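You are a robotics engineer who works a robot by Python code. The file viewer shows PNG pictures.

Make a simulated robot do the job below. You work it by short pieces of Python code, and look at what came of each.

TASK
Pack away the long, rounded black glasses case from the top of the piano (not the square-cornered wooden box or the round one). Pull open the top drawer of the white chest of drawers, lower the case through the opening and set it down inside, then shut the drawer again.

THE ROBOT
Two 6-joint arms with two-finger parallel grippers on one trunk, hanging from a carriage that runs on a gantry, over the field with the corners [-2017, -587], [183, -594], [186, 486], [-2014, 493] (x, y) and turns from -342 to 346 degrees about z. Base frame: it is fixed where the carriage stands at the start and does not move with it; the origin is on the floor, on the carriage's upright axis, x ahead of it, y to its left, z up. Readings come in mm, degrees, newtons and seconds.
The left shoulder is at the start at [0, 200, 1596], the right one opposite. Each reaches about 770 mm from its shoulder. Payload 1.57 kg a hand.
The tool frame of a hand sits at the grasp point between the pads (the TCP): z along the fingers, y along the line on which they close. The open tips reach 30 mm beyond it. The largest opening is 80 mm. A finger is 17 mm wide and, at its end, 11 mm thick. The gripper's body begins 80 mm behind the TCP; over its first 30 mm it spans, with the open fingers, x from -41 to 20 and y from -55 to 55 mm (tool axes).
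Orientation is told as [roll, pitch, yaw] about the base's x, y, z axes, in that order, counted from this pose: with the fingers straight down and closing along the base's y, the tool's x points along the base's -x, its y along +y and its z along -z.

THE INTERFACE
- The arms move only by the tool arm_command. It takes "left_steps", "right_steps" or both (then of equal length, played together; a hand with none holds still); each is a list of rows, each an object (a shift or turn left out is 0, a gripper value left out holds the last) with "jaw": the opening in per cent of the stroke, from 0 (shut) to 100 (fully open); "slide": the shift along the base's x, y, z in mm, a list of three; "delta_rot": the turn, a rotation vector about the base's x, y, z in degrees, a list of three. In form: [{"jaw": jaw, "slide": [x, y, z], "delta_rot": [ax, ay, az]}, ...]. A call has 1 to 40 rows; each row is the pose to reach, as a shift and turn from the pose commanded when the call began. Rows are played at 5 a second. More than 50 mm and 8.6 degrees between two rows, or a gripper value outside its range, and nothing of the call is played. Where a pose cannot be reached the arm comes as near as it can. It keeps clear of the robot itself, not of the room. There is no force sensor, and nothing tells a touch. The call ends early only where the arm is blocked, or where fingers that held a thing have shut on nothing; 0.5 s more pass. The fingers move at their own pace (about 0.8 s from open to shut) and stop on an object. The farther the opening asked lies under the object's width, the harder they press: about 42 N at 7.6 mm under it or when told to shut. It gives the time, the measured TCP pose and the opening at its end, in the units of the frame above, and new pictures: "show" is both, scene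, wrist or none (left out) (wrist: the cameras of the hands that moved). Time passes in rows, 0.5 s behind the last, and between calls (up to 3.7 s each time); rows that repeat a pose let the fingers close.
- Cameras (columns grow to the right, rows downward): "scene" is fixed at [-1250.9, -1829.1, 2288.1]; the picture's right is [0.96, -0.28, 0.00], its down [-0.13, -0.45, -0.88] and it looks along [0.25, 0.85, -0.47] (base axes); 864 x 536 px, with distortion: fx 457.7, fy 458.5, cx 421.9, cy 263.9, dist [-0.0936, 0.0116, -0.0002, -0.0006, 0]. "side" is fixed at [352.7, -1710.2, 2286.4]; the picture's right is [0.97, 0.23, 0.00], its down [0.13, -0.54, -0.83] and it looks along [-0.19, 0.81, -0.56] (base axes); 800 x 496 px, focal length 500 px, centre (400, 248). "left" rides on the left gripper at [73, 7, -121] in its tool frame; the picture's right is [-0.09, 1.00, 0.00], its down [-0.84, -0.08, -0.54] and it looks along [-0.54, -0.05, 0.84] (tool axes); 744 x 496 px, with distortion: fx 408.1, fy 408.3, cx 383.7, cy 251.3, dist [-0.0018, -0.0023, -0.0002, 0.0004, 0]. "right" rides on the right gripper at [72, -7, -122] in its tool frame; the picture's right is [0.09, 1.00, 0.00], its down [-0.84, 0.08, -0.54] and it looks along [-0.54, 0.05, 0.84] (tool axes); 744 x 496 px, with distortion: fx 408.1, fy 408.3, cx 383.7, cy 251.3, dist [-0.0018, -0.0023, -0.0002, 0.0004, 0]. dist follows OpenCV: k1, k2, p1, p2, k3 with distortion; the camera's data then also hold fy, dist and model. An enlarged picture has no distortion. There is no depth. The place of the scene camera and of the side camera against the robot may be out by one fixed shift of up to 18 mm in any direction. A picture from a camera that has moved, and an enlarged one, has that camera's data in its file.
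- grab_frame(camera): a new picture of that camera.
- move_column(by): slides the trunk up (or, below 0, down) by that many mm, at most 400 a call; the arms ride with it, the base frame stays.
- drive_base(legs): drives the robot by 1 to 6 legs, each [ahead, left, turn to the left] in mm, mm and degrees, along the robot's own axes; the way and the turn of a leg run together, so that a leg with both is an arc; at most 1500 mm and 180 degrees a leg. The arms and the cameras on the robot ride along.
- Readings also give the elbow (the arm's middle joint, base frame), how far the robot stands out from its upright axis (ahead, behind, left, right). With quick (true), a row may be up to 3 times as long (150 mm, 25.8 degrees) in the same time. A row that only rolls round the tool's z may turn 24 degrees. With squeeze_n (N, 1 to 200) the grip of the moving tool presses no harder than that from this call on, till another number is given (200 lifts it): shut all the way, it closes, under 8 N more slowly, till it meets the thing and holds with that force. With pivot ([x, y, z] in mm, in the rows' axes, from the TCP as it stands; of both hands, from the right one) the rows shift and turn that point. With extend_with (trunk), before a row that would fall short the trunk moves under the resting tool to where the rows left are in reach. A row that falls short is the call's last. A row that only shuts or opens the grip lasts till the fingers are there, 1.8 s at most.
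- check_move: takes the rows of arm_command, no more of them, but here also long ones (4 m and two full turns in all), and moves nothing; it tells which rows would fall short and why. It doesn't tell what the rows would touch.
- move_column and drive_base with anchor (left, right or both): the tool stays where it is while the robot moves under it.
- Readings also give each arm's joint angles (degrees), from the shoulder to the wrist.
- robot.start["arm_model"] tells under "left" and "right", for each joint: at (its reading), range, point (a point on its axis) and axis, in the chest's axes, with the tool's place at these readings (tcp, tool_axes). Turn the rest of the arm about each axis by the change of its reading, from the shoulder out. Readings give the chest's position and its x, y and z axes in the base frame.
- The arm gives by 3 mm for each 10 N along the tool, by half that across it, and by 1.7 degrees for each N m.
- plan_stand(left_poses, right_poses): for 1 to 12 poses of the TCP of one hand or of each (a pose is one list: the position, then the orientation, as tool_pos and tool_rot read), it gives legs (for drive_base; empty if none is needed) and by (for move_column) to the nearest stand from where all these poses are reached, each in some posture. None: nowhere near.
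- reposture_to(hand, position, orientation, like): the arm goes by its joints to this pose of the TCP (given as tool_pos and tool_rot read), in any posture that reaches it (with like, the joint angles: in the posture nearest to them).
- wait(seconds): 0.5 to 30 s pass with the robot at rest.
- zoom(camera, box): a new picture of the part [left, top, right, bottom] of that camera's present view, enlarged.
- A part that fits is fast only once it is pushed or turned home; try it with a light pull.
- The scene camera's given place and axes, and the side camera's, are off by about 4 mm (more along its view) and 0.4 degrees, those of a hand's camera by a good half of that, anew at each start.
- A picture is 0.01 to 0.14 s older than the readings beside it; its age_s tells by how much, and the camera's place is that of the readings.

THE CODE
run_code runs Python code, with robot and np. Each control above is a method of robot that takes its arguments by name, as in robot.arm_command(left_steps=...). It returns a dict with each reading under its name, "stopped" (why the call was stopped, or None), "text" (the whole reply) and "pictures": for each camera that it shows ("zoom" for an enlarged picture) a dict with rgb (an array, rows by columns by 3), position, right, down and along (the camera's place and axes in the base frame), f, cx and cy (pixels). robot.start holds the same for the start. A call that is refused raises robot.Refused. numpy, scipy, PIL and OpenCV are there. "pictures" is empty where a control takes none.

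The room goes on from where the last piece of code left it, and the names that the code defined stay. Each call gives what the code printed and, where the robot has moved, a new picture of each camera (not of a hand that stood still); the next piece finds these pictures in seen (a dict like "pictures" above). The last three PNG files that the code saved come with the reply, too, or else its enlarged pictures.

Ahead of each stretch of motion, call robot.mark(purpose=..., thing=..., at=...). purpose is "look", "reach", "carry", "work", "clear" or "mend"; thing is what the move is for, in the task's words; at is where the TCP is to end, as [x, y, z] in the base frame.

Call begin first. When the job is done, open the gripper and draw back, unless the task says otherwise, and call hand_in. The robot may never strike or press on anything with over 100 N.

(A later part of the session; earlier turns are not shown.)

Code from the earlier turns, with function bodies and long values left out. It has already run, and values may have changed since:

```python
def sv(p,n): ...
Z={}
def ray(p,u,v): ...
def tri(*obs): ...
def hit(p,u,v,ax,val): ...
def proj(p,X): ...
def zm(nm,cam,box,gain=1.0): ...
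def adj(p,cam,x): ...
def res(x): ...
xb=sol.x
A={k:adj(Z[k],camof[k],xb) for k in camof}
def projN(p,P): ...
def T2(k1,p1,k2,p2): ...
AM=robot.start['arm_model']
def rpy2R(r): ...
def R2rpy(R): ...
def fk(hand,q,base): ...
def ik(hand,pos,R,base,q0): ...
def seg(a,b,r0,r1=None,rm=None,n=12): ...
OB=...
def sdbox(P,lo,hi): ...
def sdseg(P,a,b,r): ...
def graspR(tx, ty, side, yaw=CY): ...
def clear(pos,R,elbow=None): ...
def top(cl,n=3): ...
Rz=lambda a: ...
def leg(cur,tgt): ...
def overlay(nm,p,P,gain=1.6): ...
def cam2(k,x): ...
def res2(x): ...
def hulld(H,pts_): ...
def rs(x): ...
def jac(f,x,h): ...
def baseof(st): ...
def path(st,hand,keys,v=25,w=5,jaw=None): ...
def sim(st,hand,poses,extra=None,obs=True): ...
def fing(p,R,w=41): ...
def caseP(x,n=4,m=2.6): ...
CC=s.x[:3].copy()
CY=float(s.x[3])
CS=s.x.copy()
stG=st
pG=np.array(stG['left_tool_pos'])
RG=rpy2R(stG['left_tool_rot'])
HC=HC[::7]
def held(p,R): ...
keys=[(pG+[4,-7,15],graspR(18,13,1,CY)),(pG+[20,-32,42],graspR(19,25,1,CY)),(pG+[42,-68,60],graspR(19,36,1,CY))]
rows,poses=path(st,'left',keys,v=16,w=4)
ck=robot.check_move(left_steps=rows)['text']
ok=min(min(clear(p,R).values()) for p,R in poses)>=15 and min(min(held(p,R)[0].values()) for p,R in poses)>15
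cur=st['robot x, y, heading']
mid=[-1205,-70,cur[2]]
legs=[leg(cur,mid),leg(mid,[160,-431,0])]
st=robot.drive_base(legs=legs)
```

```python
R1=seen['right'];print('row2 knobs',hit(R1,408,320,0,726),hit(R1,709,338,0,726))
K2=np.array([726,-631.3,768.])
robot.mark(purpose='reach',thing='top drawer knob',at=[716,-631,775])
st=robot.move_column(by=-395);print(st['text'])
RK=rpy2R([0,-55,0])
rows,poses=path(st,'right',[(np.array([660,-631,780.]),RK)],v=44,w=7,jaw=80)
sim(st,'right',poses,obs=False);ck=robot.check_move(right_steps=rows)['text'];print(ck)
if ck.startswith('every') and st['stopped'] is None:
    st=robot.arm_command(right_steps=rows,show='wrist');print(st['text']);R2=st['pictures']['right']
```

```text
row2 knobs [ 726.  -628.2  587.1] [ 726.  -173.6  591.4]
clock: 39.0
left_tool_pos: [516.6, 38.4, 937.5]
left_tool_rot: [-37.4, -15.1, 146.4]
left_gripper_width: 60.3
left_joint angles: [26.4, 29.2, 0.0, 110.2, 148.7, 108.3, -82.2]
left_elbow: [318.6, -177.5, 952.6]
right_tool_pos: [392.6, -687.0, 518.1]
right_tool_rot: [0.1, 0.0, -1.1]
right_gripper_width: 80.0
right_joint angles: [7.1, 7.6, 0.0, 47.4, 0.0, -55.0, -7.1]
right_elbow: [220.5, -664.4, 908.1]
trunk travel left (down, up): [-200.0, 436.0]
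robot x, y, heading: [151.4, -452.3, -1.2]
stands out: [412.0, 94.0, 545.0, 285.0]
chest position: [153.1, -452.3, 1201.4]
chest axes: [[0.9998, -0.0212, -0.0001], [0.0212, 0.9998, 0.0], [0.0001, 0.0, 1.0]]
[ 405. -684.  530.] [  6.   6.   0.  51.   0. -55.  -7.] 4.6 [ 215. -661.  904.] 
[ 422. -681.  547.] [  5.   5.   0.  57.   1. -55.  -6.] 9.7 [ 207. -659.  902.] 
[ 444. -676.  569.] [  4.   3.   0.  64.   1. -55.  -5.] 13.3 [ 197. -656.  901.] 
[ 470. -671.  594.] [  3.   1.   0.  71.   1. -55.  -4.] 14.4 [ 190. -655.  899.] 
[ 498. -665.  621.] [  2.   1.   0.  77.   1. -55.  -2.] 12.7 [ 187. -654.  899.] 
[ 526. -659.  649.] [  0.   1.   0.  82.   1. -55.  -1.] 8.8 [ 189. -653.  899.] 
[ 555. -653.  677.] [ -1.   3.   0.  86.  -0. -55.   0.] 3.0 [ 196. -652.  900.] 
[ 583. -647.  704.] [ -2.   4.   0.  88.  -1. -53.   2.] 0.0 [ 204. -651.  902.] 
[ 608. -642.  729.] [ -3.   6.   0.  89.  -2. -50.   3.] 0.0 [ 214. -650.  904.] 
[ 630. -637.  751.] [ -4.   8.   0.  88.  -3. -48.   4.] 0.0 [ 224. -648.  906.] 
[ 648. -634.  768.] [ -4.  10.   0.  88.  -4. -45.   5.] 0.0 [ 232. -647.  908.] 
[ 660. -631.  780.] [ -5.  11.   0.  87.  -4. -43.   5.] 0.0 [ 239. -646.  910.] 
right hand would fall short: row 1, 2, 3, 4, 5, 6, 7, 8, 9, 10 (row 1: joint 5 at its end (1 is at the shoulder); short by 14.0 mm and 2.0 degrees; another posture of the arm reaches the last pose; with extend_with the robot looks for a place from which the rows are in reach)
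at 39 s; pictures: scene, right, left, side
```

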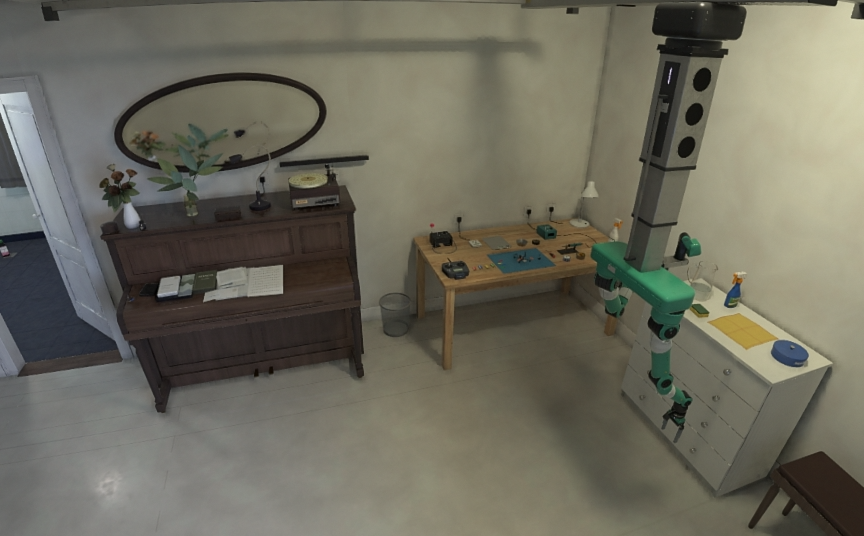

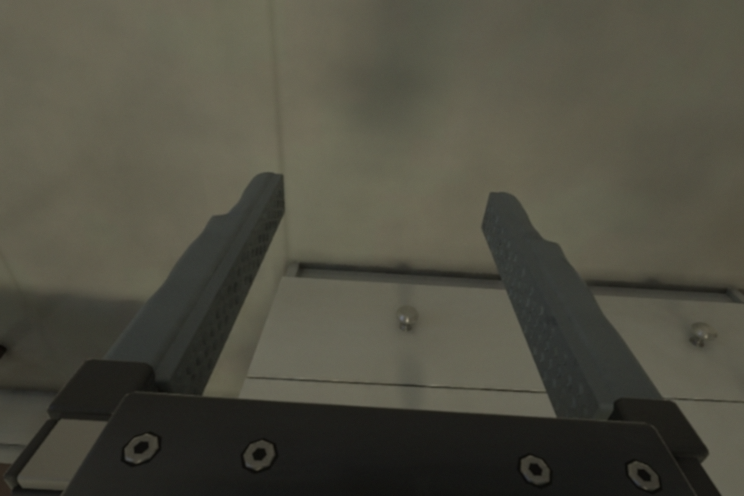

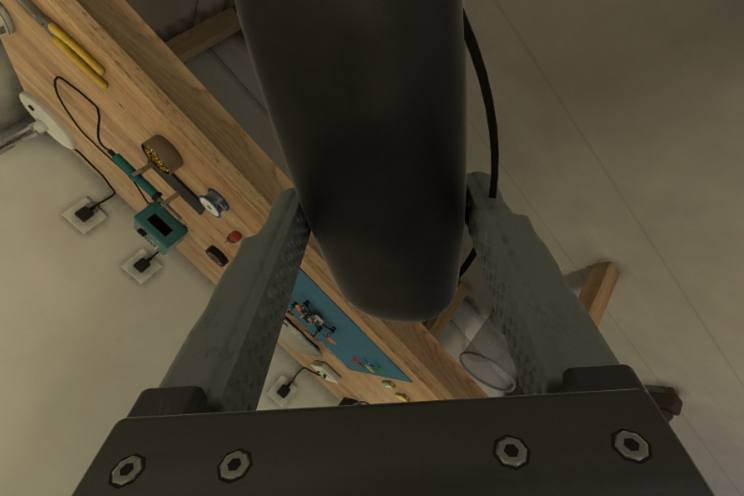

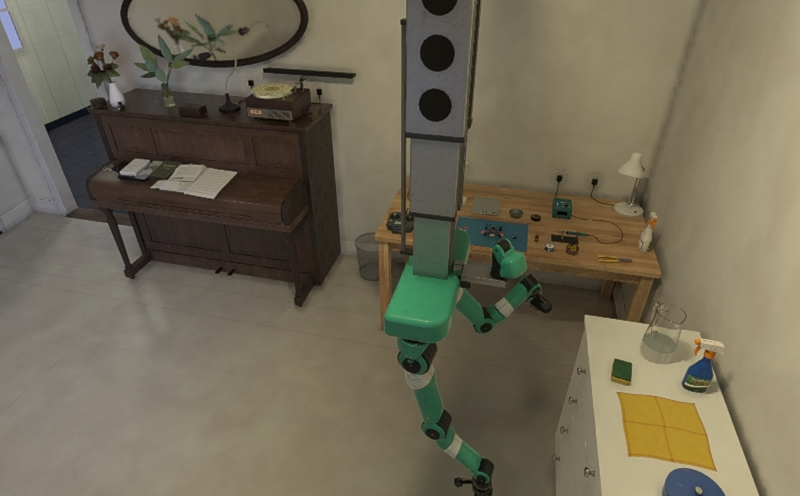

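```python
RK=rpy2R([0,-60,0]);b=baseof(st);qa=np.array(st['right_joint angles'])
tgt=np.array([665,-629,785.]);qb,e=ik('right',tgt,RK,b,qa)
keys=[fk('right',qa+(qb-qa)*t,b)[:2] for t in(.25,.5,.75)]+[(tgt,RK)]
rows,poses=path(st,'right',keys,v=44,w=7,jaw=80)
sim(st,'right',poses,obs=False);ck=robot.check_move(right_steps=rows)['text'];print(ck)
if ck.startswith('every'):
    st=robot.arm_command(right_steps=rows,show='wrist');print(st['text']);R2=st['pictures']['right']
    overlay('k1',zm('k1','right',[250,150,550,400]),{'K2':K2},1.5);zm('k2','side',[520,420,640,495],1.3)
```

```text
[ 410. -687.  525.] [  6.   8.   0.  49.  -0. -54.  -6.] 0.0 [ 222. -661.  906.] 
[ 434. -687.  535.] [  5.   8.   0.  52.  -1. -53.  -5.] 0.0 [ 223. -660.  906.] 
[ 464. -687.  550.] [  4.   8.   0.  55.  -1. -51.  -4.] 0.0 [ 224. -659.  906.] 
[ 496. -686.  569.] [  4.   8.   0.  59.  -2. -49.  -3.] 0.0 [ 225. -658.  907.] 
[ 529. -681.  594.] [  2.   9.   0.  63.  -2. -47.  -2.] 0.0 [ 227. -656.  907.] 
[ 561. -675.  622.] [  1.   9.   0.  67.  -3. -45.   0.] 0.0 [ 228. -655.  907.] 
[ 590. -667.  653.] [ -0.   9.   0.  71.  -4. -43.   1.] 0.0 [ 229. -653.  908.] 
[ 614. -658.  686.] [ -2.   9.   0.  75.  -4. -41.   3.] 0.0 [ 231. -651.  908.] 
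[ 634. -650.  717.] [ -3.   9.   0.  78.  -5. -39.   4.] 0.0 [ 231. -649.  908.] 
[ 648. -641.  745.] [ -4.  10.   0.  81.  -5. -38.   5.] 0.0 [ 232. -648.  908.] 
[ 659. -634.  769.] [ -5.  10.   0.  84.  -6. -36.   6.] 0.0 [ 233. -647.  909.] 
[ 665. -629.  785.] [ -5.  10.   0.  85.  -6. -36.   7.] 0.0 [ 234. -646.  909.] 
every row is in reach
clock: 42.2
left_tool_pos: [515.8, 38.6, 935.5]
left_tool_rot: [-37.4, -15.1, 146.4]
left_gripper_width: 60.3
left_joint angles: [26.4, 29.2, 0.0, 110.2, 148.7, 108.2, -82.1]
left_elbow: [318.6, -177.5, 952.6]
right_tool_pos: [666.1, -630.7, 785.3]
right_tool_rot: [0.2, -59.9, -0.3]
right_gripper_width: 63.7
right_joint angles: [-5.2, 10.0, 0.0, 85.2, -6.1, -35.5, 7.1]
right_elbow: [233.7, -646.5, 909.7]
right joints allow a turn about the tool's z of: [160.0, -180.0]
trunk travel left (down, up): [-200.0, 436.0]
robot x, y, heading: [151.4, -452.3, -1.2]
stands out: [547.0, 94.0, 545.0, 268.0]
chest position: [153.1, -452.3, 1201.4]
chest axes: [[0.9998, -0.0212, 0.0], [0.0212, 0.9998, 0.0], [0.0, 0.0, 1.0]]
at 42 s; pictures: scene, right, side, k1.png, k2.png
```

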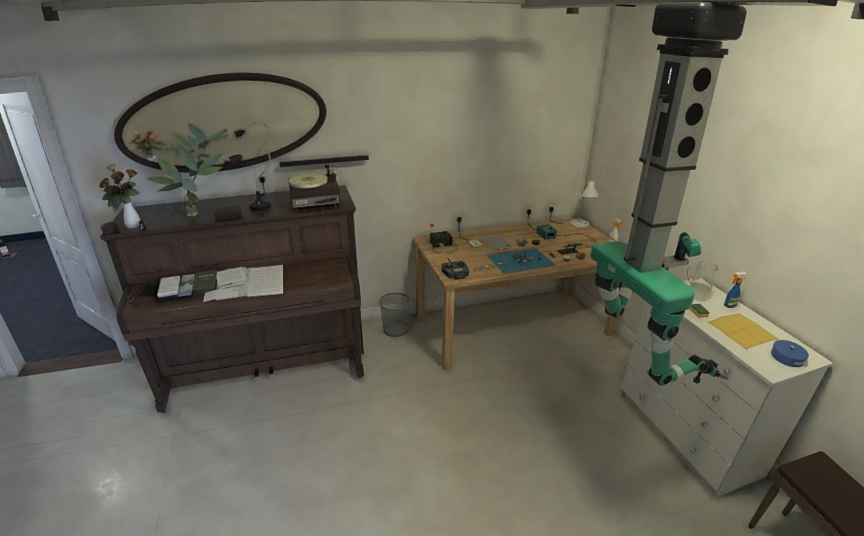

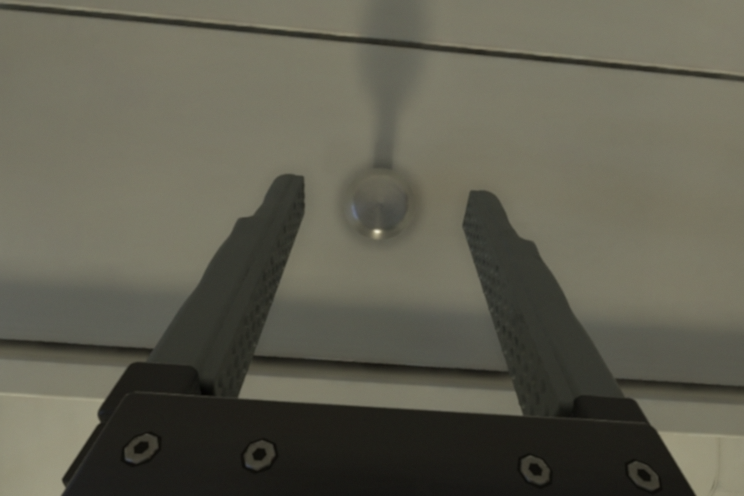

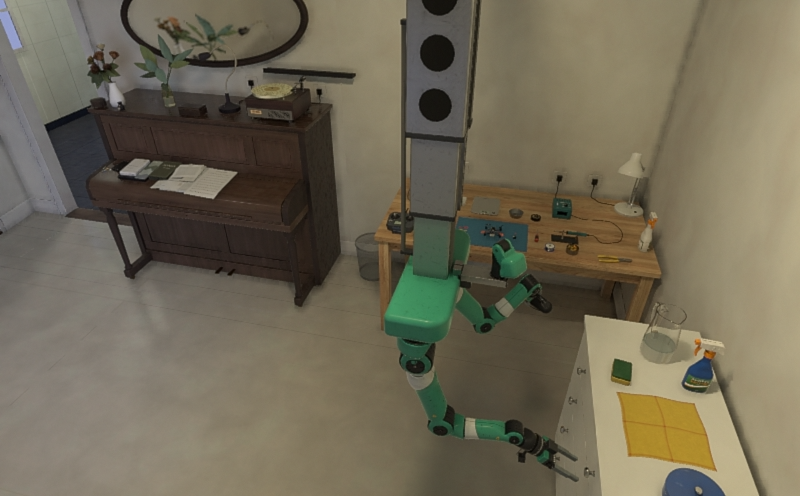

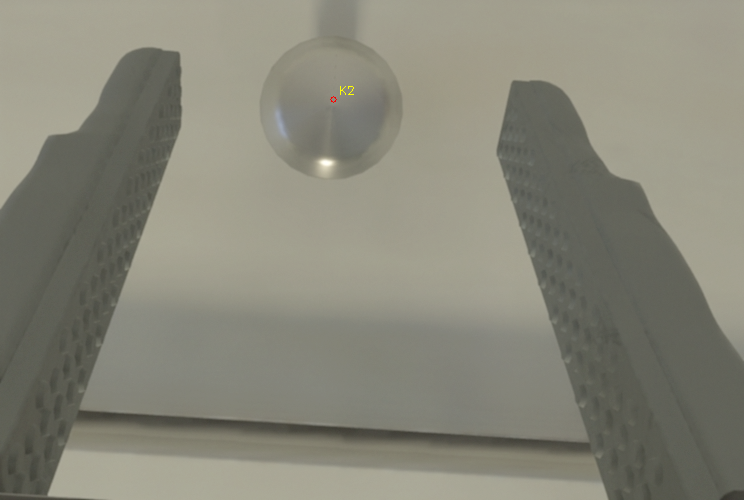

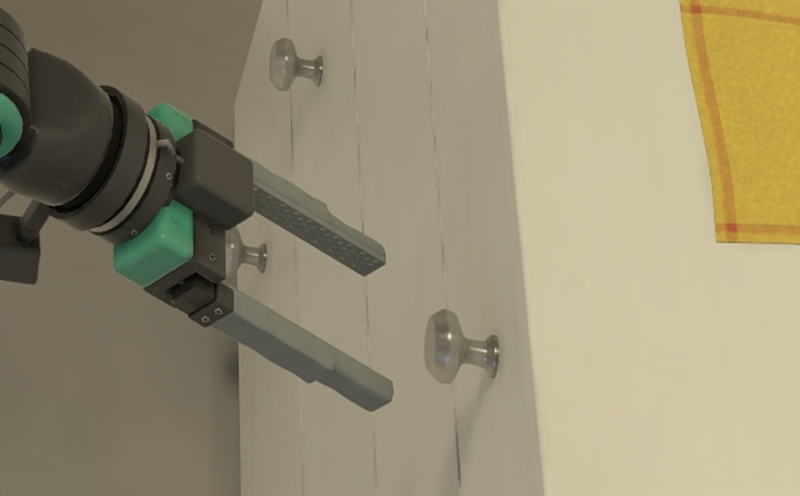

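```python
pc=np.array(st['right_tool_pos']);Rc=rpy2R(st['right_tool_rot'])
k2=adj(Z['k2'],'side',xb)
for sx,uv in((1,(364,277)),(-1,(385,263))):
    T=pc+Rc@[8.5*sx,33.4,30];print(proj(k2,T),hit(k2,*uv,1,T[1])-T)
for sx,sy,uv in((1,-1,(180,52)),(-1,-1,(181,126)),(1,1,(512,81)),(-1,1,(497,153))):print(proj(Z['k1'],pc+Rc@[8.5*sx,33.4*sy,30]),uv)
print('head',tri((Z['k1'],331,108),(k2,444,346)),'base',tri((Z['k1'],331,108),(k2,495,357)))
print('range from size',34.7*Z['k1']['f']/142+Z['k1']['position'][0])
print('front top/bottom',hit(R2,380,364,0,750),hit(R2,380,42,0,750),hit(R2,5,6,0,750),hit(R2,740,76,0,750))
```

```text
[360.87989932 275.57852891] [ 1.63419036  0.00899122 -0.85945248]
[383.95443569 262.04263981] [ 0.6086247  -0.04636862 -0.86702663]
[175.74841736  44.33785423] (180, 52)
[177.18412567 121.18520436] (181, 126)
[510.34688345  73.26392945] (512, 81)
[493.95722698 147.16644285] (497, 153)
head (array([ 724.9, -632.2,  770. ]), [0.6, 0.6]) base (array([ 749.6, -631.4,  768.4]), [0.5, 0.5])
range from size 723.9516901408451
front top/bottom [ 750.  -623.8  857.7] [ 750.  -637.6  681.9] [ 750.  -833.7  682. ] [ 750.  -434.2  680.6]
at 42 s; pictures: none, as the robot has not moved
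```

```python
tgt=np.array([712.5,-632.3,775.5])
rows,poses=path(st,'right',[(tgt,RK)],v=16,w=7)
rows.append(dict(rows[-1],jaw=0))
robot.mark(purpose='reach',thing='top drawer knob',at=tgt.round().tolist())
st=robot.arm_command(right_steps=rows,show='wrist',squeeze_n=200);print(st['text']);stK=st
zm('k3','side',[520,420,640,495],1.3);zm('k4','scene',[690,340,790,420])
```

```text
clock: 44.5
left_tool_pos: [517.1, 37.2, 937.1]
left_tool_rot: [-37.4, -15.1, 146.4]
left_gripper_width: 60.3
left_joint angles: [26.4, 29.2, 0.0, 110.2, 148.7, 108.2, -82.1]
left_elbow: [318.6, -177.5, 952.6]
right_tool_pos: [711.7, -632.4, 774.4]
right_tool_rot: [-0.2, -60.0, -0.2]
right_gripper_width: 34.4
right_joint angles: [-4.6, 19.9, 0.0, 68.4, -6.7, -28.5, 7.6]
right_elbow: [284.1, -643.6, 929.9]
right joints allow a turn about the tool's z of: [160.0, -180.0]
trunk travel left (down, up): [-200.0, 436.0]
robot x, y, heading: [151.4, -452.3, -1.2]
stands out: [593.0, 94.0, 544.0, 268.0]
chest position: [153.2, -452.8, 1201.4]
chest axes: [[0.9998, -0.0213, 0.0001], [0.0213, 0.9998, -0.0005], [-0.0001, 0.0005, 1.0]]
at 45 s; pictures: scene, right, side, k3.png, k4.png
```

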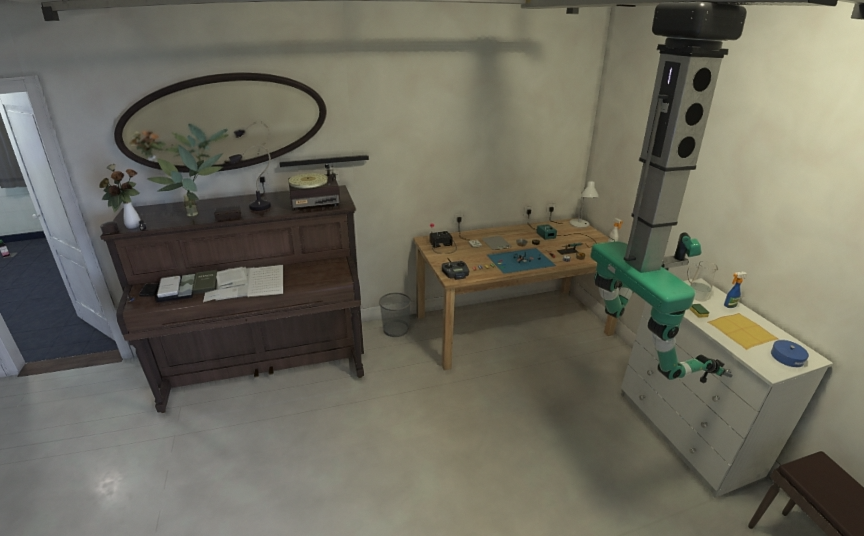

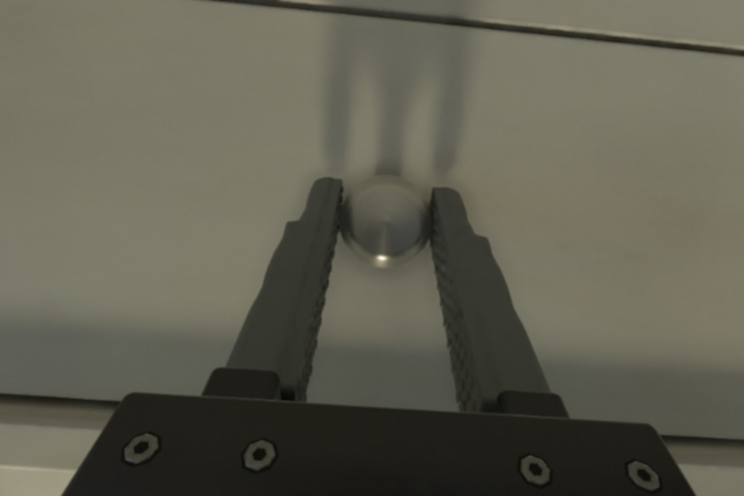

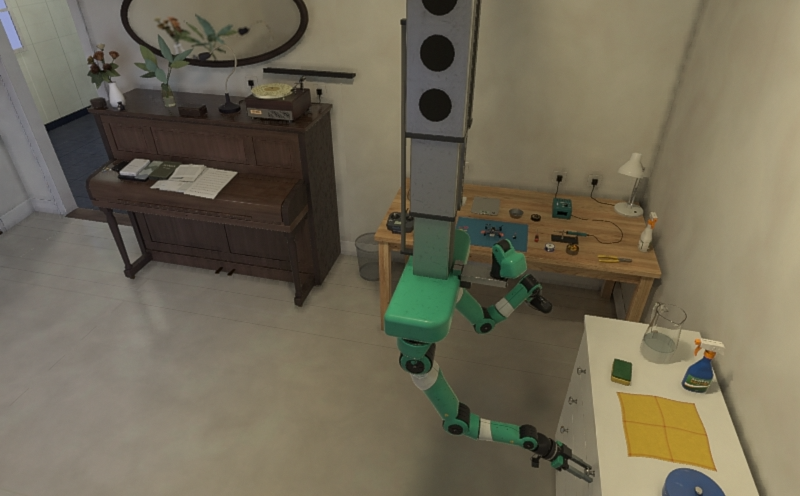

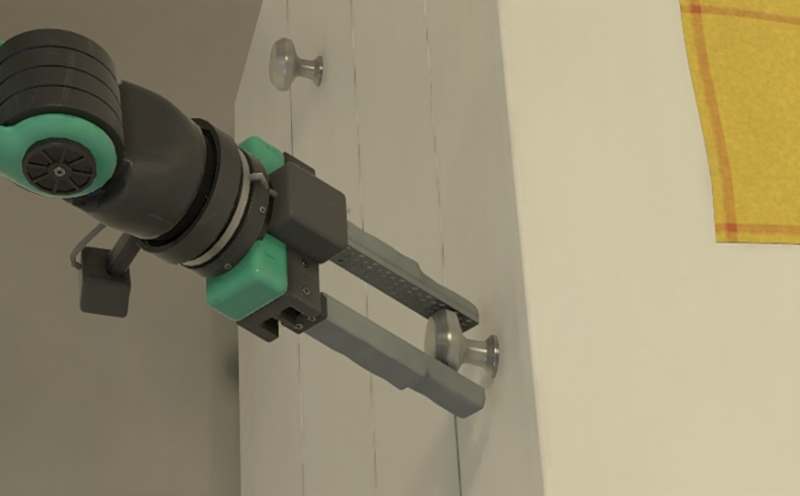

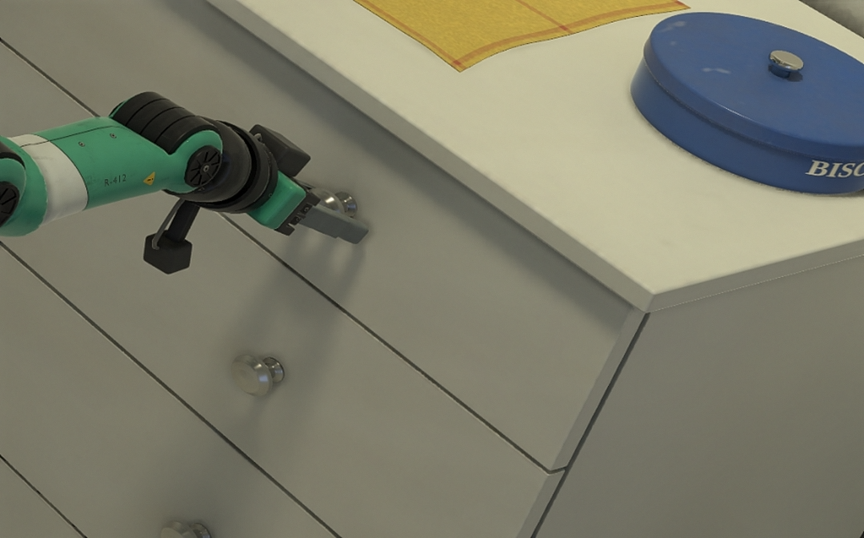

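```python
n=16;u=np.arange(1,n+1)/n;sN=3*u**2-2*u**3
rows=[{'slide':[round(-220*k,2),round(0.8*k,2),0]} for k in sN]
ck=robot.check_move(right_steps=rows)['text'];print(ck)
if ck.startswith('every'):
    robot.mark(purpose='work',thing='top drawer',at=[492,-632,775])
    st=robot.arm_command(right_steps=rows,show='wrist');print(st['text'])
    zm('d1','side',[440,290,680,496],1.3);zm('d2','scene',[590,270,810,440],1.3)
```

```text
every row is in reach
clock: 48.3
left_tool_pos: [517.8, 38.2, 937.5]
left_tool_rot: [-37.4, -15.1, 146.4]
left_gripper_width: 60.3
left_joint angles: [26.3, 29.2, 0.0, 110.0, 148.7, 108.1, -82.1]
left_elbow: [318.6, -177.5, 952.6]
right_tool_pos: [493.9, -631.0, 774.5]
right_tool_rot: [-0.5, -60.3, -0.1]
right_gripper_width: 34.4
right_joint angles: [-10.0, -22.5, 0.0, 115.4, -14.6, -33.8, 16.6]
right_elbow: [63.0, -665.0, 908.3]
right joints allow a turn about the tool's z of: [150.0, -190.0]
trunk travel left (down, up): [-200.0, 436.0]
robot x, y, heading: [151.4, -452.3, -1.2]
stands out: [414.0, 140.0, 545.0, 273.0]
chest position: [153.0, -452.3, 1200.0]
chest axes: [[0.9998, -0.0213, 0.0008], [0.0213, 0.9998, -0.0002], [-0.0008, 0.0002, 1.0]]
at 48 s; pictures: scene, right, side, d1.png, d2.png
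```

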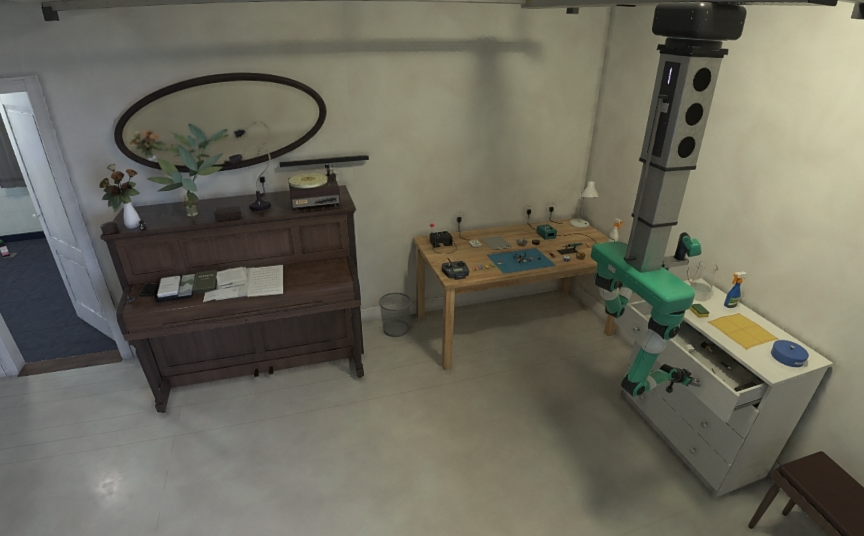

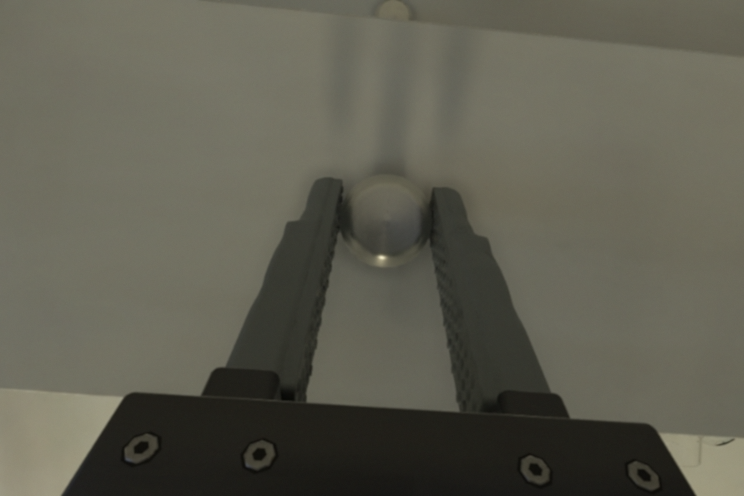

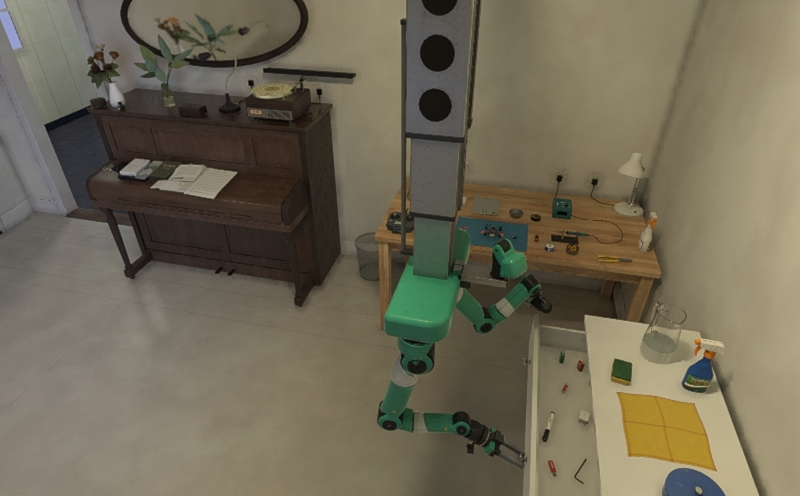

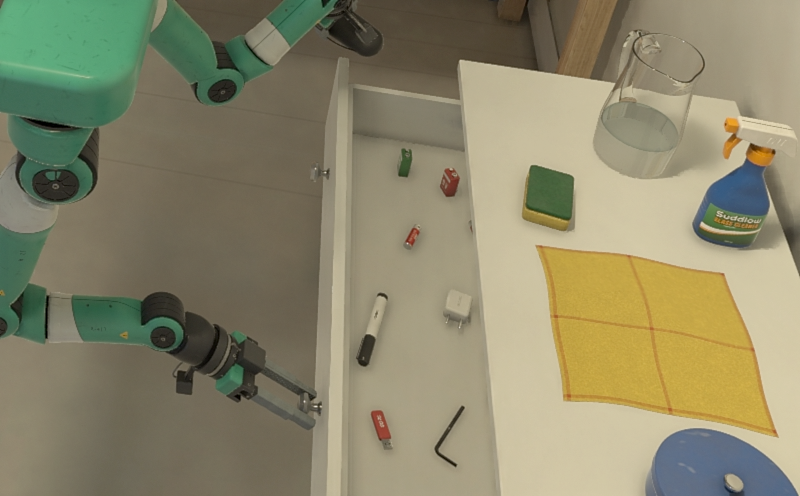

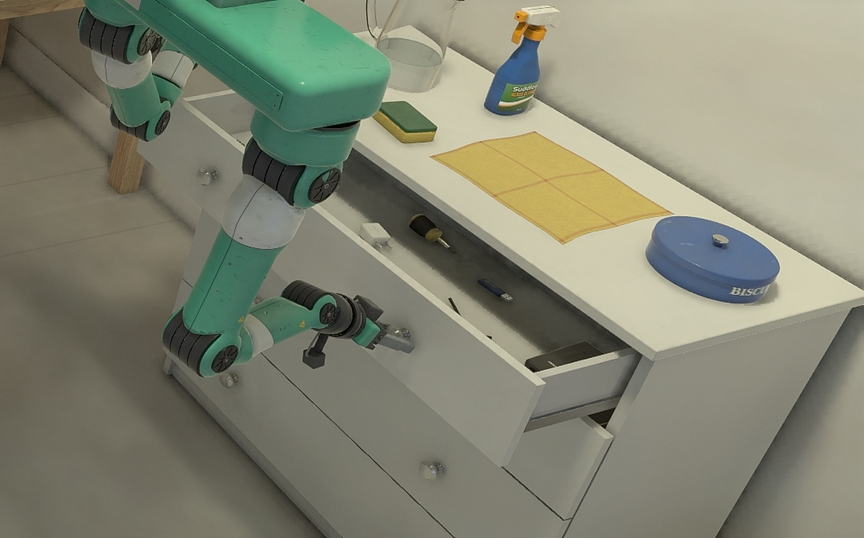

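```python
zm('d3','side',[515,315,615,405],1.3);zm('d4','side',[515,380,615,490],1.3);zm('d5','scene',[680,330,750,385],1.8)
for k,cm in(('d1','side'),('d3','side'),('d4','side'),('d2','scene'),('d5','scene')):A[k]=adj(Z[k],cm,xb)
```

```text
at 48 s; pictures: d3.png, d4.png, d5.png
```

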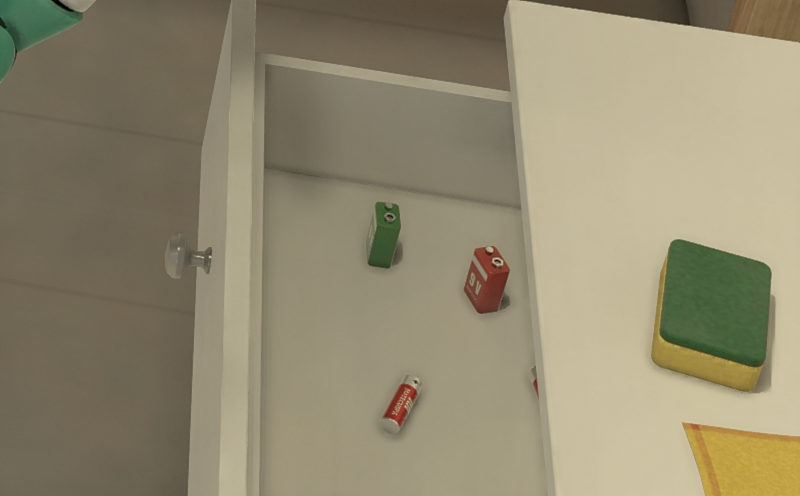

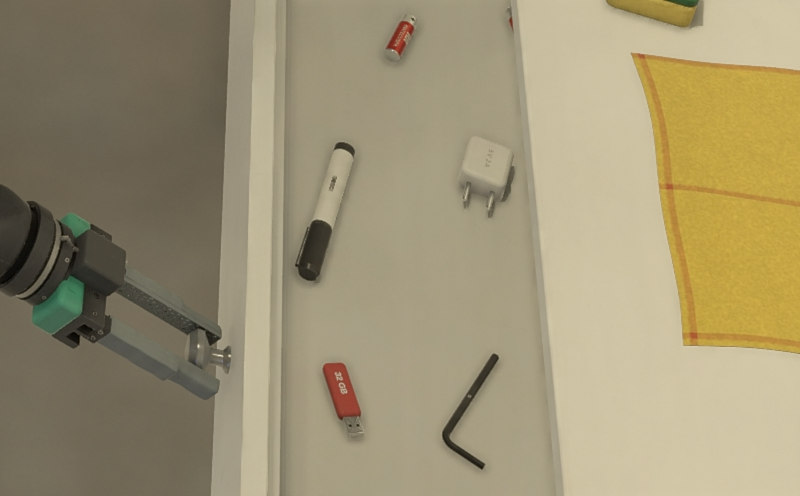

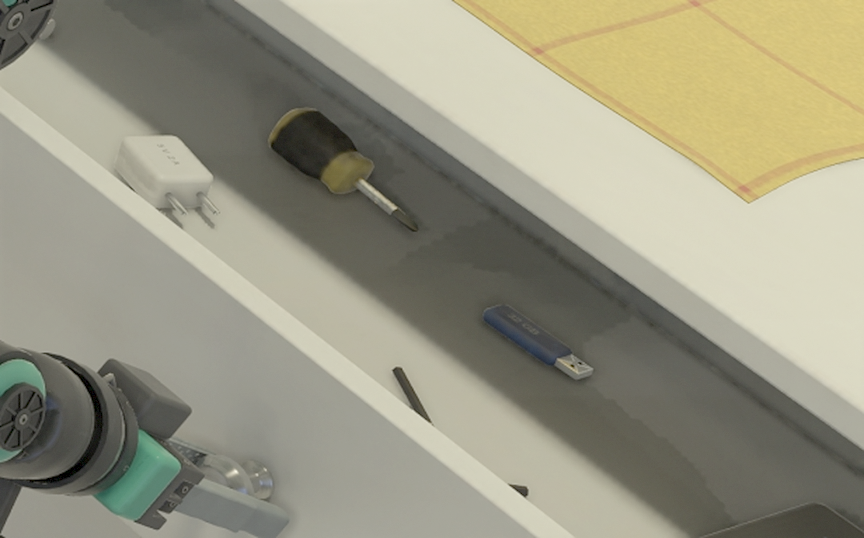

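```python
print('hex end',T2('d4',(496,356),'d5',(396,370)),T2('d4',(483,466),'d5',(526,491)))
print('prongs',T2('d4',(465,206),'d5',(185,212)),T2('d4',(490,214),'d5',(218,212)),'label',T2('d4',(489,158),'d5',(168,153)))
print('side wall top/bottom', hit(A['d3'],265,62,0,560),hit(A['d3'],265,168,0,560))
ZF=T2('d4',(496,356),'d5',(396,370))[0][2]-2.5
items={'green9V':('d3',[(368,264),(390,268),(367,245)],0),'red9V':('d3',[(464,290),(478,313),(500,310)],0),'AA':('d3',[(389,426),(414,380)],7),'AA2':('d3',[(534,372)],7),
'marker':('d4',[(345,148),(308,273)],8),'charger':('d4',[(460,184),(505,201)],0),'chargerTop':('d4',[(470,136),(514,150),(461,174)],24),'usb':('d4',[(334,364),(356,435)],4),'hex':('d4',[(496,356),(446,436),(483,466)],2.5),'wall':('d3',[(266,168),(519,207)],0)}
for n,(k,uv,dz) in items.items():print(n,[hit(A[k],u,v,2,ZF+dz)[:2].tolist() for u,v in uv])
print('front top',[hit(A['d4'],u,v,2,858) for u,v in[(255,5),(276,5),(240,490),(267,490)]])
for z in(830,840):print('inner front',[hit(A['d4'],u,v,2,z) for u,v in[(287,5),(280,490)]],hit(A['d3'],265,63,2,z))
print('top edge',[hit(A['d4'],u,v,2,879) for u,v in[(517,5),(562,490)]])
```

```text
hex end (array([ 740.2, -542.1,  715.8]), [0.2, 0.2]) (array([ 724.4, -640.3,  717.6]), [0.2, 0.2])
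prongs (array([ 722.4, -408.6,  725. ]), [3.4, 3.4]) (array([ 741.8, -412.9,  725. ]), [2.5, 2.5]) label (array([ 740.7, -370.3,  739.2]), [0.5, 0.5])
side wall top/bottom [560.  -34.3 846. ] [ 560.  -158.5  852.8]
green9V [[658.2, -96.1], [674.6, -96.4], [657.9, -75.8]]
red9V [[729.0, -106.3], [738.1, -127.9], [754.5, -120.8]]
AA [[668.2, -261.7], [687.2, -213.4]]
AA2 [[773.4, -184.7]]
marker [[627.5, -373.8], [597.3, -505.3]]
charger [[721.9, -381.7], [757.3, -390.4]]
chargerTop [[727.0, -349.9], [762.0, -356.1], [717.6, -391.4]]
usb [[617.6, -580.1], [633.3, -636.7]]
hex [[740.2, -542.3], [699.3, -620.6], [724.9, -638.9]]
wall [[580.8, -8.6], [775.6, -5.5]]
front top [array([ 533.2, -360.5,  858. ]), array([ 550. , -356.4,  858. ]), array([ 532.1, -791.4,  858. ]), array([ 549.7, -787.1,  858. ])]
inner front [array([ 562.8, -327.9,  830. ]), array([ 562.2, -767.1,  830. ])] [562.3 -16.9 830. ]
inner front [array([ 561.4, -337.3,  840. ]), array([ 560.7, -773.5,  840. ])] [560.9 -28.4 840. ]
top edge [array([ 737.4, -329.9,  879. ]), array([ 736.1, -754.6,  879. ])]
at 48 s; pictures: none, as the robot has not moved
```

```python
ZF=714.
IT={'green':np.r_[seg([660,-94,ZF+20],[673,-94,ZF+20],3,n=4),seg([660,-94,ZF+45],[673,-94,ZF+45],3,n=4)],'red':seg([731,-108,ZF+20],[739,-126,ZF+20],3,n=4),'AA':seg([668,-260,ZF+7],[687,-215,ZF+7],7.5),'marker':seg([627,-378,ZF+8],[597,-503,ZF+8],9),'charger':seg([727,-350,ZF+15],[718,-391,ZF+15],3)}
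cT=(CC+[.3,-6.5,0]-pG)@RG
def boxpts(lo,hi):return np.array([[a,b,c] for a in np.linspace(lo[0],hi[0],3) for b in np.linspace(lo[1],hi[1],3) for c in np.linspace(lo[2],hi[2],12)])
def handpts(w):
    th=np.linspace(0,2*np.pi,24)
    cyl=np.concatenate([np.c_[37*np.cos(th),37*np.sin(th),np.full(24,z)] for z in np.linspace(-115,-260,10)])
    return np.r_[boxpts([-9,w/2,-65],[9,w/2+13,30]),boxpts([-9,-w/2-13,-65],[9,-w/2,30]),boxpts([-12,-w/2-15,-90],[12,w/2+15,-60]),boxpts([-20,-50,-115],[20,50,-80]),boxpts([-42,-30,-120],[0,30,-80]),boxpts([20,-12,-147],[96,26,-105]),cyl]
def dcl(p,R,w=61,case=True):
    W=handpts(w)@R.T+p
    if case:W=np.r_[W,HC@R.T+p]
    o={n:round(min(np.linalg.norm(W-t[:3],axis=1).min()-t[3] for t in IT[n])) for n in IT}
    o['front']=round(min(sdbox(W,[531,-842,680],[550,35,858]).min(),sdbox(W,[550,-810,700],[563,5,835]).min()))
    o['side']=round(sdbox(W,[550,-8,700],[900,5,835]).min());o['top']=round(sdbox(W,[736,-855,858],[1183,45,880]).min())
    return top(o,4)
out=[]
for cx in(620,625,630,635):
  for cy in(-190,-200,-210,-230):
    for yaw in(-90,-95,-100):
        R=graspR(17.5,3,1,yaw);p=np.array([cx,cy,ZF+20.5])-R@cT;d_=dcl(p,R,70);out.append((d_[0][1],cx,cy,yaw,d_))
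for o in sorted(out,key=lambda t:-t[0])[:12]:
    R=graspR(17.5,3,1,o[3]);p=np.array([o[1],o[2],ZF+20.5])-R@cT
    q,e=ik('left',p,R,baseof(st),[0,40,0,60,160,90,-85]);print(o,q.round(1),round(e,1))
```

```text
(12, 635, -190, -100, [('AA', 12), ('front', 12), ('green', 17), ('top', 57)]) [   2.2   40.1    0.    52.4  163.4   86.3 -100.4] 0.0
(9, 630, -190, -95, [('front', 9), ('AA', 12), ('green', 18), ('top', 62)]) [  2.   40.    0.   52.5 162.9  87.8 -95.4] 0.0
(9, 630, -200, -95, [('AA', 9), ('front', 9), ('green', 28), ('top', 62)]) [  0.8  40.    0.   52.6 162.8  88.2 -94.2] 0.0
(9, 635, -200, -100, [('AA', 9), ('front', 12), ('green', 27), ('top', 57)]) [  1.   40.    0.   52.5 163.2  86.6 -99.2] 0.0
(8, 630, -190, -90, [('AA', 8), ('front', 12), ('green', 20), ('top', 61)]) [  1.9  41.5   0.   49.5 162.5  88.  -90.1] 0.0
(7, 625, -190, -90, [('front', 7), ('AA', 12), ('green', 22), ('top', 66)]) [  1.9  40.    0.   52.6 162.5  89.4 -90.5] 0.0
(7, 625, -200, -90, [('front', 7), ('AA', 10), ('green', 31), ('top', 66)]) [  0.6  40.    0.   52.6 162.5  89.7 -89.3] 0.0
(7, 625, -210, -90, [('front', 7), ('AA', 8), ('green', 40), ('top', 66)]) [ -0.6  40.    0.   52.5 162.4  90.1 -88.1] 0.0
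(7, 630, -190, -100, [('front', 7), ('AA', 16), ('green', 18), ('top', 62)]) [   2.3   38.6    0.    55.3  163.4   87.6 -100.8] 0.0
(7, 630, -200, -100, [('front', 7), ('AA', 11), ('green', 28), ('top', 62)]) [  1.   38.6   0.   55.3 163.3  87.9 -99.6] 0.0
(7, 635, -190, -95, [('AA', 7), ('front', 14), ('green', 17), ('top', 57)]) [  2.   41.6   0.   49.5 162.9  86.4 -95. ] 0.0
(6, 630, -210, -95, [('AA', 6), ('front', 9), ('green', 38), ('top', 62)]) [ -0.5  40.    0.   52.5 162.7  88.5 -93. ] 0.0
at 48 s; pictures: none, as the robot has not moved
```

```python
RF=graspR(18,2,1,-96);pF=np.array([632,-191,ZF+20.5])-RF@cT;print(pF,dcl(pF,RF,70))
keys=[(np.array([590,-85,936.]),graspR(19,30,1,-76)),(np.array([635,-170,895.]),graspR(19,20,1,-94)),(np.array([638,-174,795.]),graspR(18.5,6,1,-96))]
rows,poses=path(st,'left',keys,v=30,w=6)
sim(st,'left',poses+[(pF,RF)],dcl,obs=False);ck=robot.check_move(left_steps=rows)['text'];print(ck)
```

```text
[ 633.26509041 -180.9348974   752.32022667] [('AA', 10), ('front', 13), ('green', 19), ('top', 58)]
[523.  29. 937.] [ 25.  29.   0. 111. 150. 108. -83.] 0.0 [ 319. -180.  952.] [('front', 36), ('side', 63), ('top', 140), ('green', 173)]
[531.  17. 937.] [ 24.  29.   0. 112. 151. 109. -85.] 0.0 [ 319. -185.  951.] [('front', 32), ('side', 62), ('top', 135), ('green', 166)]
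[540.   2. 937.] [ 22.  29.   0. 112. 152. 109. -87.] 0.0 [ 320. -190.  950.] [('front', 29), ('side', 58), ('top', 130), ('green', 159)]
[551. -16. 937.] [ 20.  29.   0. 113. 153. 109. -89.] 0.0 [ 322. -196.  950.] [('front', 29), ('side', 57), ('top', 123), ('green', 153)]
[562. -36. 937.] [ 18.  29.   0. 113. 155. 110. -91.] 0.0 [ 325. -202.  951.] [('front', 29), ('side', 62), ('top', 117), ('green', 149)]
[575. -58. 937.] [ 16.  29.   0. 113. 156. 110. -93.] 0.0 [ 329. -208.  953.] [('front', 29), ('side', 66), ('top', 110), ('green', 148)]
[587. -80. 936.] [ 13.  30.   0. 111. 158. 111. -95.] 0.0 [ 335. -215.  956.] [('front', 33), ('side', 70), ('top', 104), ('green', 147)]
[ 602. -107.  933.] [ 10.  31.   0. 109. 160. 111. -98.] 0.0 [ 341. -223.  959.] [('front', 39), ('side', 77), ('top', 94), ('green', 143)]
[ 618. -137.  922.] [  7.  33.   0. 105. 161. 110. -99.] 0.0 [ 347. -234.  963.] [('front', 45), ('top', 73), ('side', 87), ('green', 130)]
[ 630. -162.  908.] [   4.   34.    0.  100.  162.  108. -101.] 0.0 [ 353. -242.  967.] [('front', 48), ('top', 56), ('side', 98), ('green', 115)]
[ 635. -170.  892.] [   3.   35.    0.   95.  162.  107. -101.] 0.0 [ 357. -246.  970.] [('front', 44), ('top', 49), ('side', 100), ('green', 101)]
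[ 636. -172.  873.] [   3.   35.    0.   90.  162.  106. -101.] 0.0 [ 359. -247.  971.] [('front', 38), ('top', 49), ('green', 83), ('side', 97)]
[ 637. -173.  851.] [   3.   36.    0.   83.  162.  103. -101.] 0.0 [ 361. -247.  973.] [('front', 32), ('top', 53), ('green', 62), ('AA', 90)]
[ 638. -174.  829.] [   3.   36.    0.   77.  162.  100. -101.] 0.0 [ 364. -248.  976.] [('front', 28), ('green', 42), ('top', 58), ('AA', 69)]
[ 638. -174.  810.] [   3.   37.    0.   71.  162.   97. -100.] 0.0 [ 368. -248.  980.] [('green', 25), ('front', 25), ('AA', 51), ('top', 61)]
[ 638. -174.  795.] [  2.  39.   0.  65. 162.  95. -99.] 0.0 [ 372. -248.  984.] [('green', 15), ('front', 23), ('AA', 38), ('top', 58)]
[ 633. -181.  752.] [  2.  42.   0.  50. 162.  87. -96.] 0.0 [ 383. -251.  995.] [('AA', 10), ('front', 13), ('green', 19), ('top', 58)]
every row is in reach
at 48 s; pictures: scene, side
```

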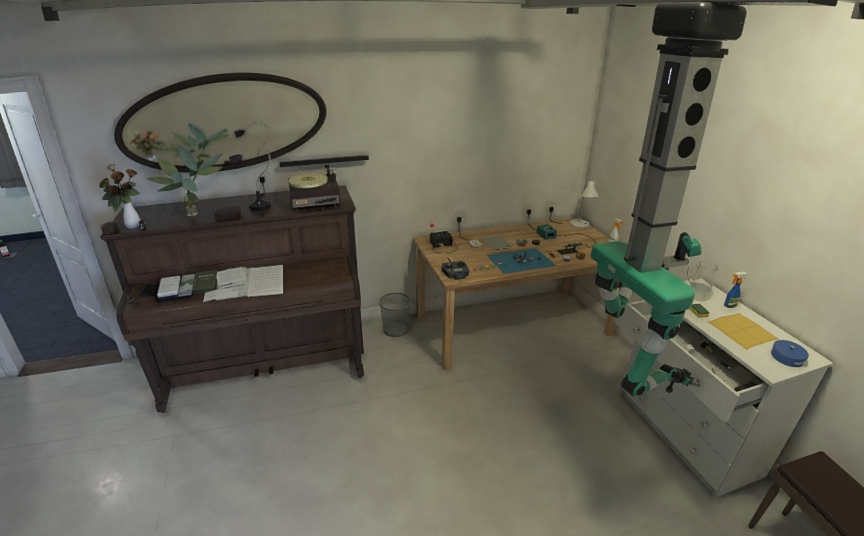

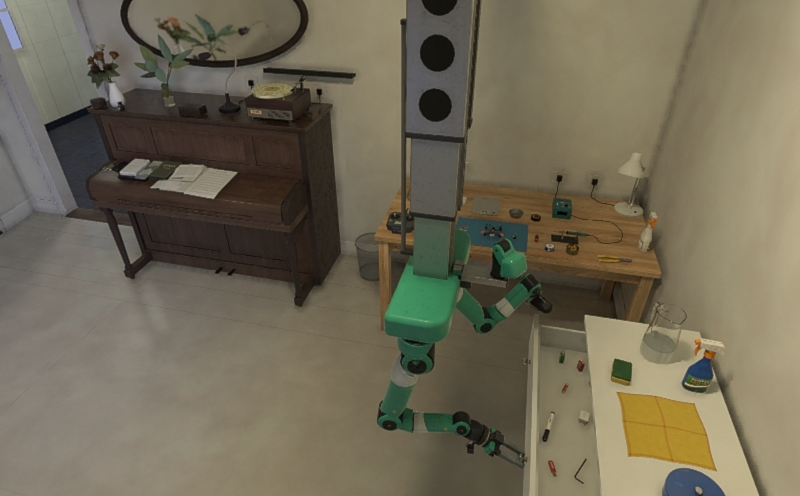

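```python
keys=[(np.array([590,-87,936.]),graspR(19,30,1,-76)),(np.array([634,-174,895.]),graspR(19,20,1,-94)),(np.array([636,-182,803.]),graspR(18.5,7,1,-96))]
rows,poses=path(st,'left',keys,v=30,w=6)
robot.mark(purpose='carry',thing='black glasses case',at=pF.round().tolist())
st=robot.arm_command(left_steps=rows,show='wrist');print(st['text']);L7=st['pictures']['left']
zm('e1','side',[500,300,620,410],1.3)
overlay('L7',L7,{'g1':[658.2,-96.1,ZF],'g2':[674.6,-96.4,ZF],'r1':[729,-106.3,ZF],'r2':[738,-128,ZF],'AA':[687,-213,ZF+7],'AA0':[668,-262,ZF+7],'w':[581,-8,ZF]},1.4)
```

```text
clock: 52.2
left_tool_pos: [636.8, -182.9, 801.2]
left_tool_rot: [-7.5, -18.5, 86.4]
left_gripper_width: 60.3
left_joint angles: [1.5, 36.9, 0.0, 69.4, 162.1, 96.9, -98.6]
left_elbow: [366.6, -252.8, 979.9]
right_tool_pos: [495.0, -631.7, 775.1]
right_tool_rot: [-0.6, -60.3, 0.0]
right_gripper_width: 34.4
right_joint angles: [-10.1, -22.7, 0.0, 115.5, -14.8, -33.8, 16.8]
right_elbow: [64.8, -665.5, 910.3]
left joints allow a turn about the tool's z of: [70.0, -270.0]
trunk travel left (down, up): [-200.0, 436.0]
robot x, y, heading: [151.4, -452.3, -1.2]
stands out: [522.0, 141.0, 300.0, 273.0]
chest position: [152.6, -452.3, 1200.0]
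chest axes: [[0.9998, -0.0213, 0.0005], [0.0213, 0.9998, -0.0002], [-0.0005, 0.0002, 1.0]]
at 52 s; pictures: scene, left, side, e1.png, L7.png
```

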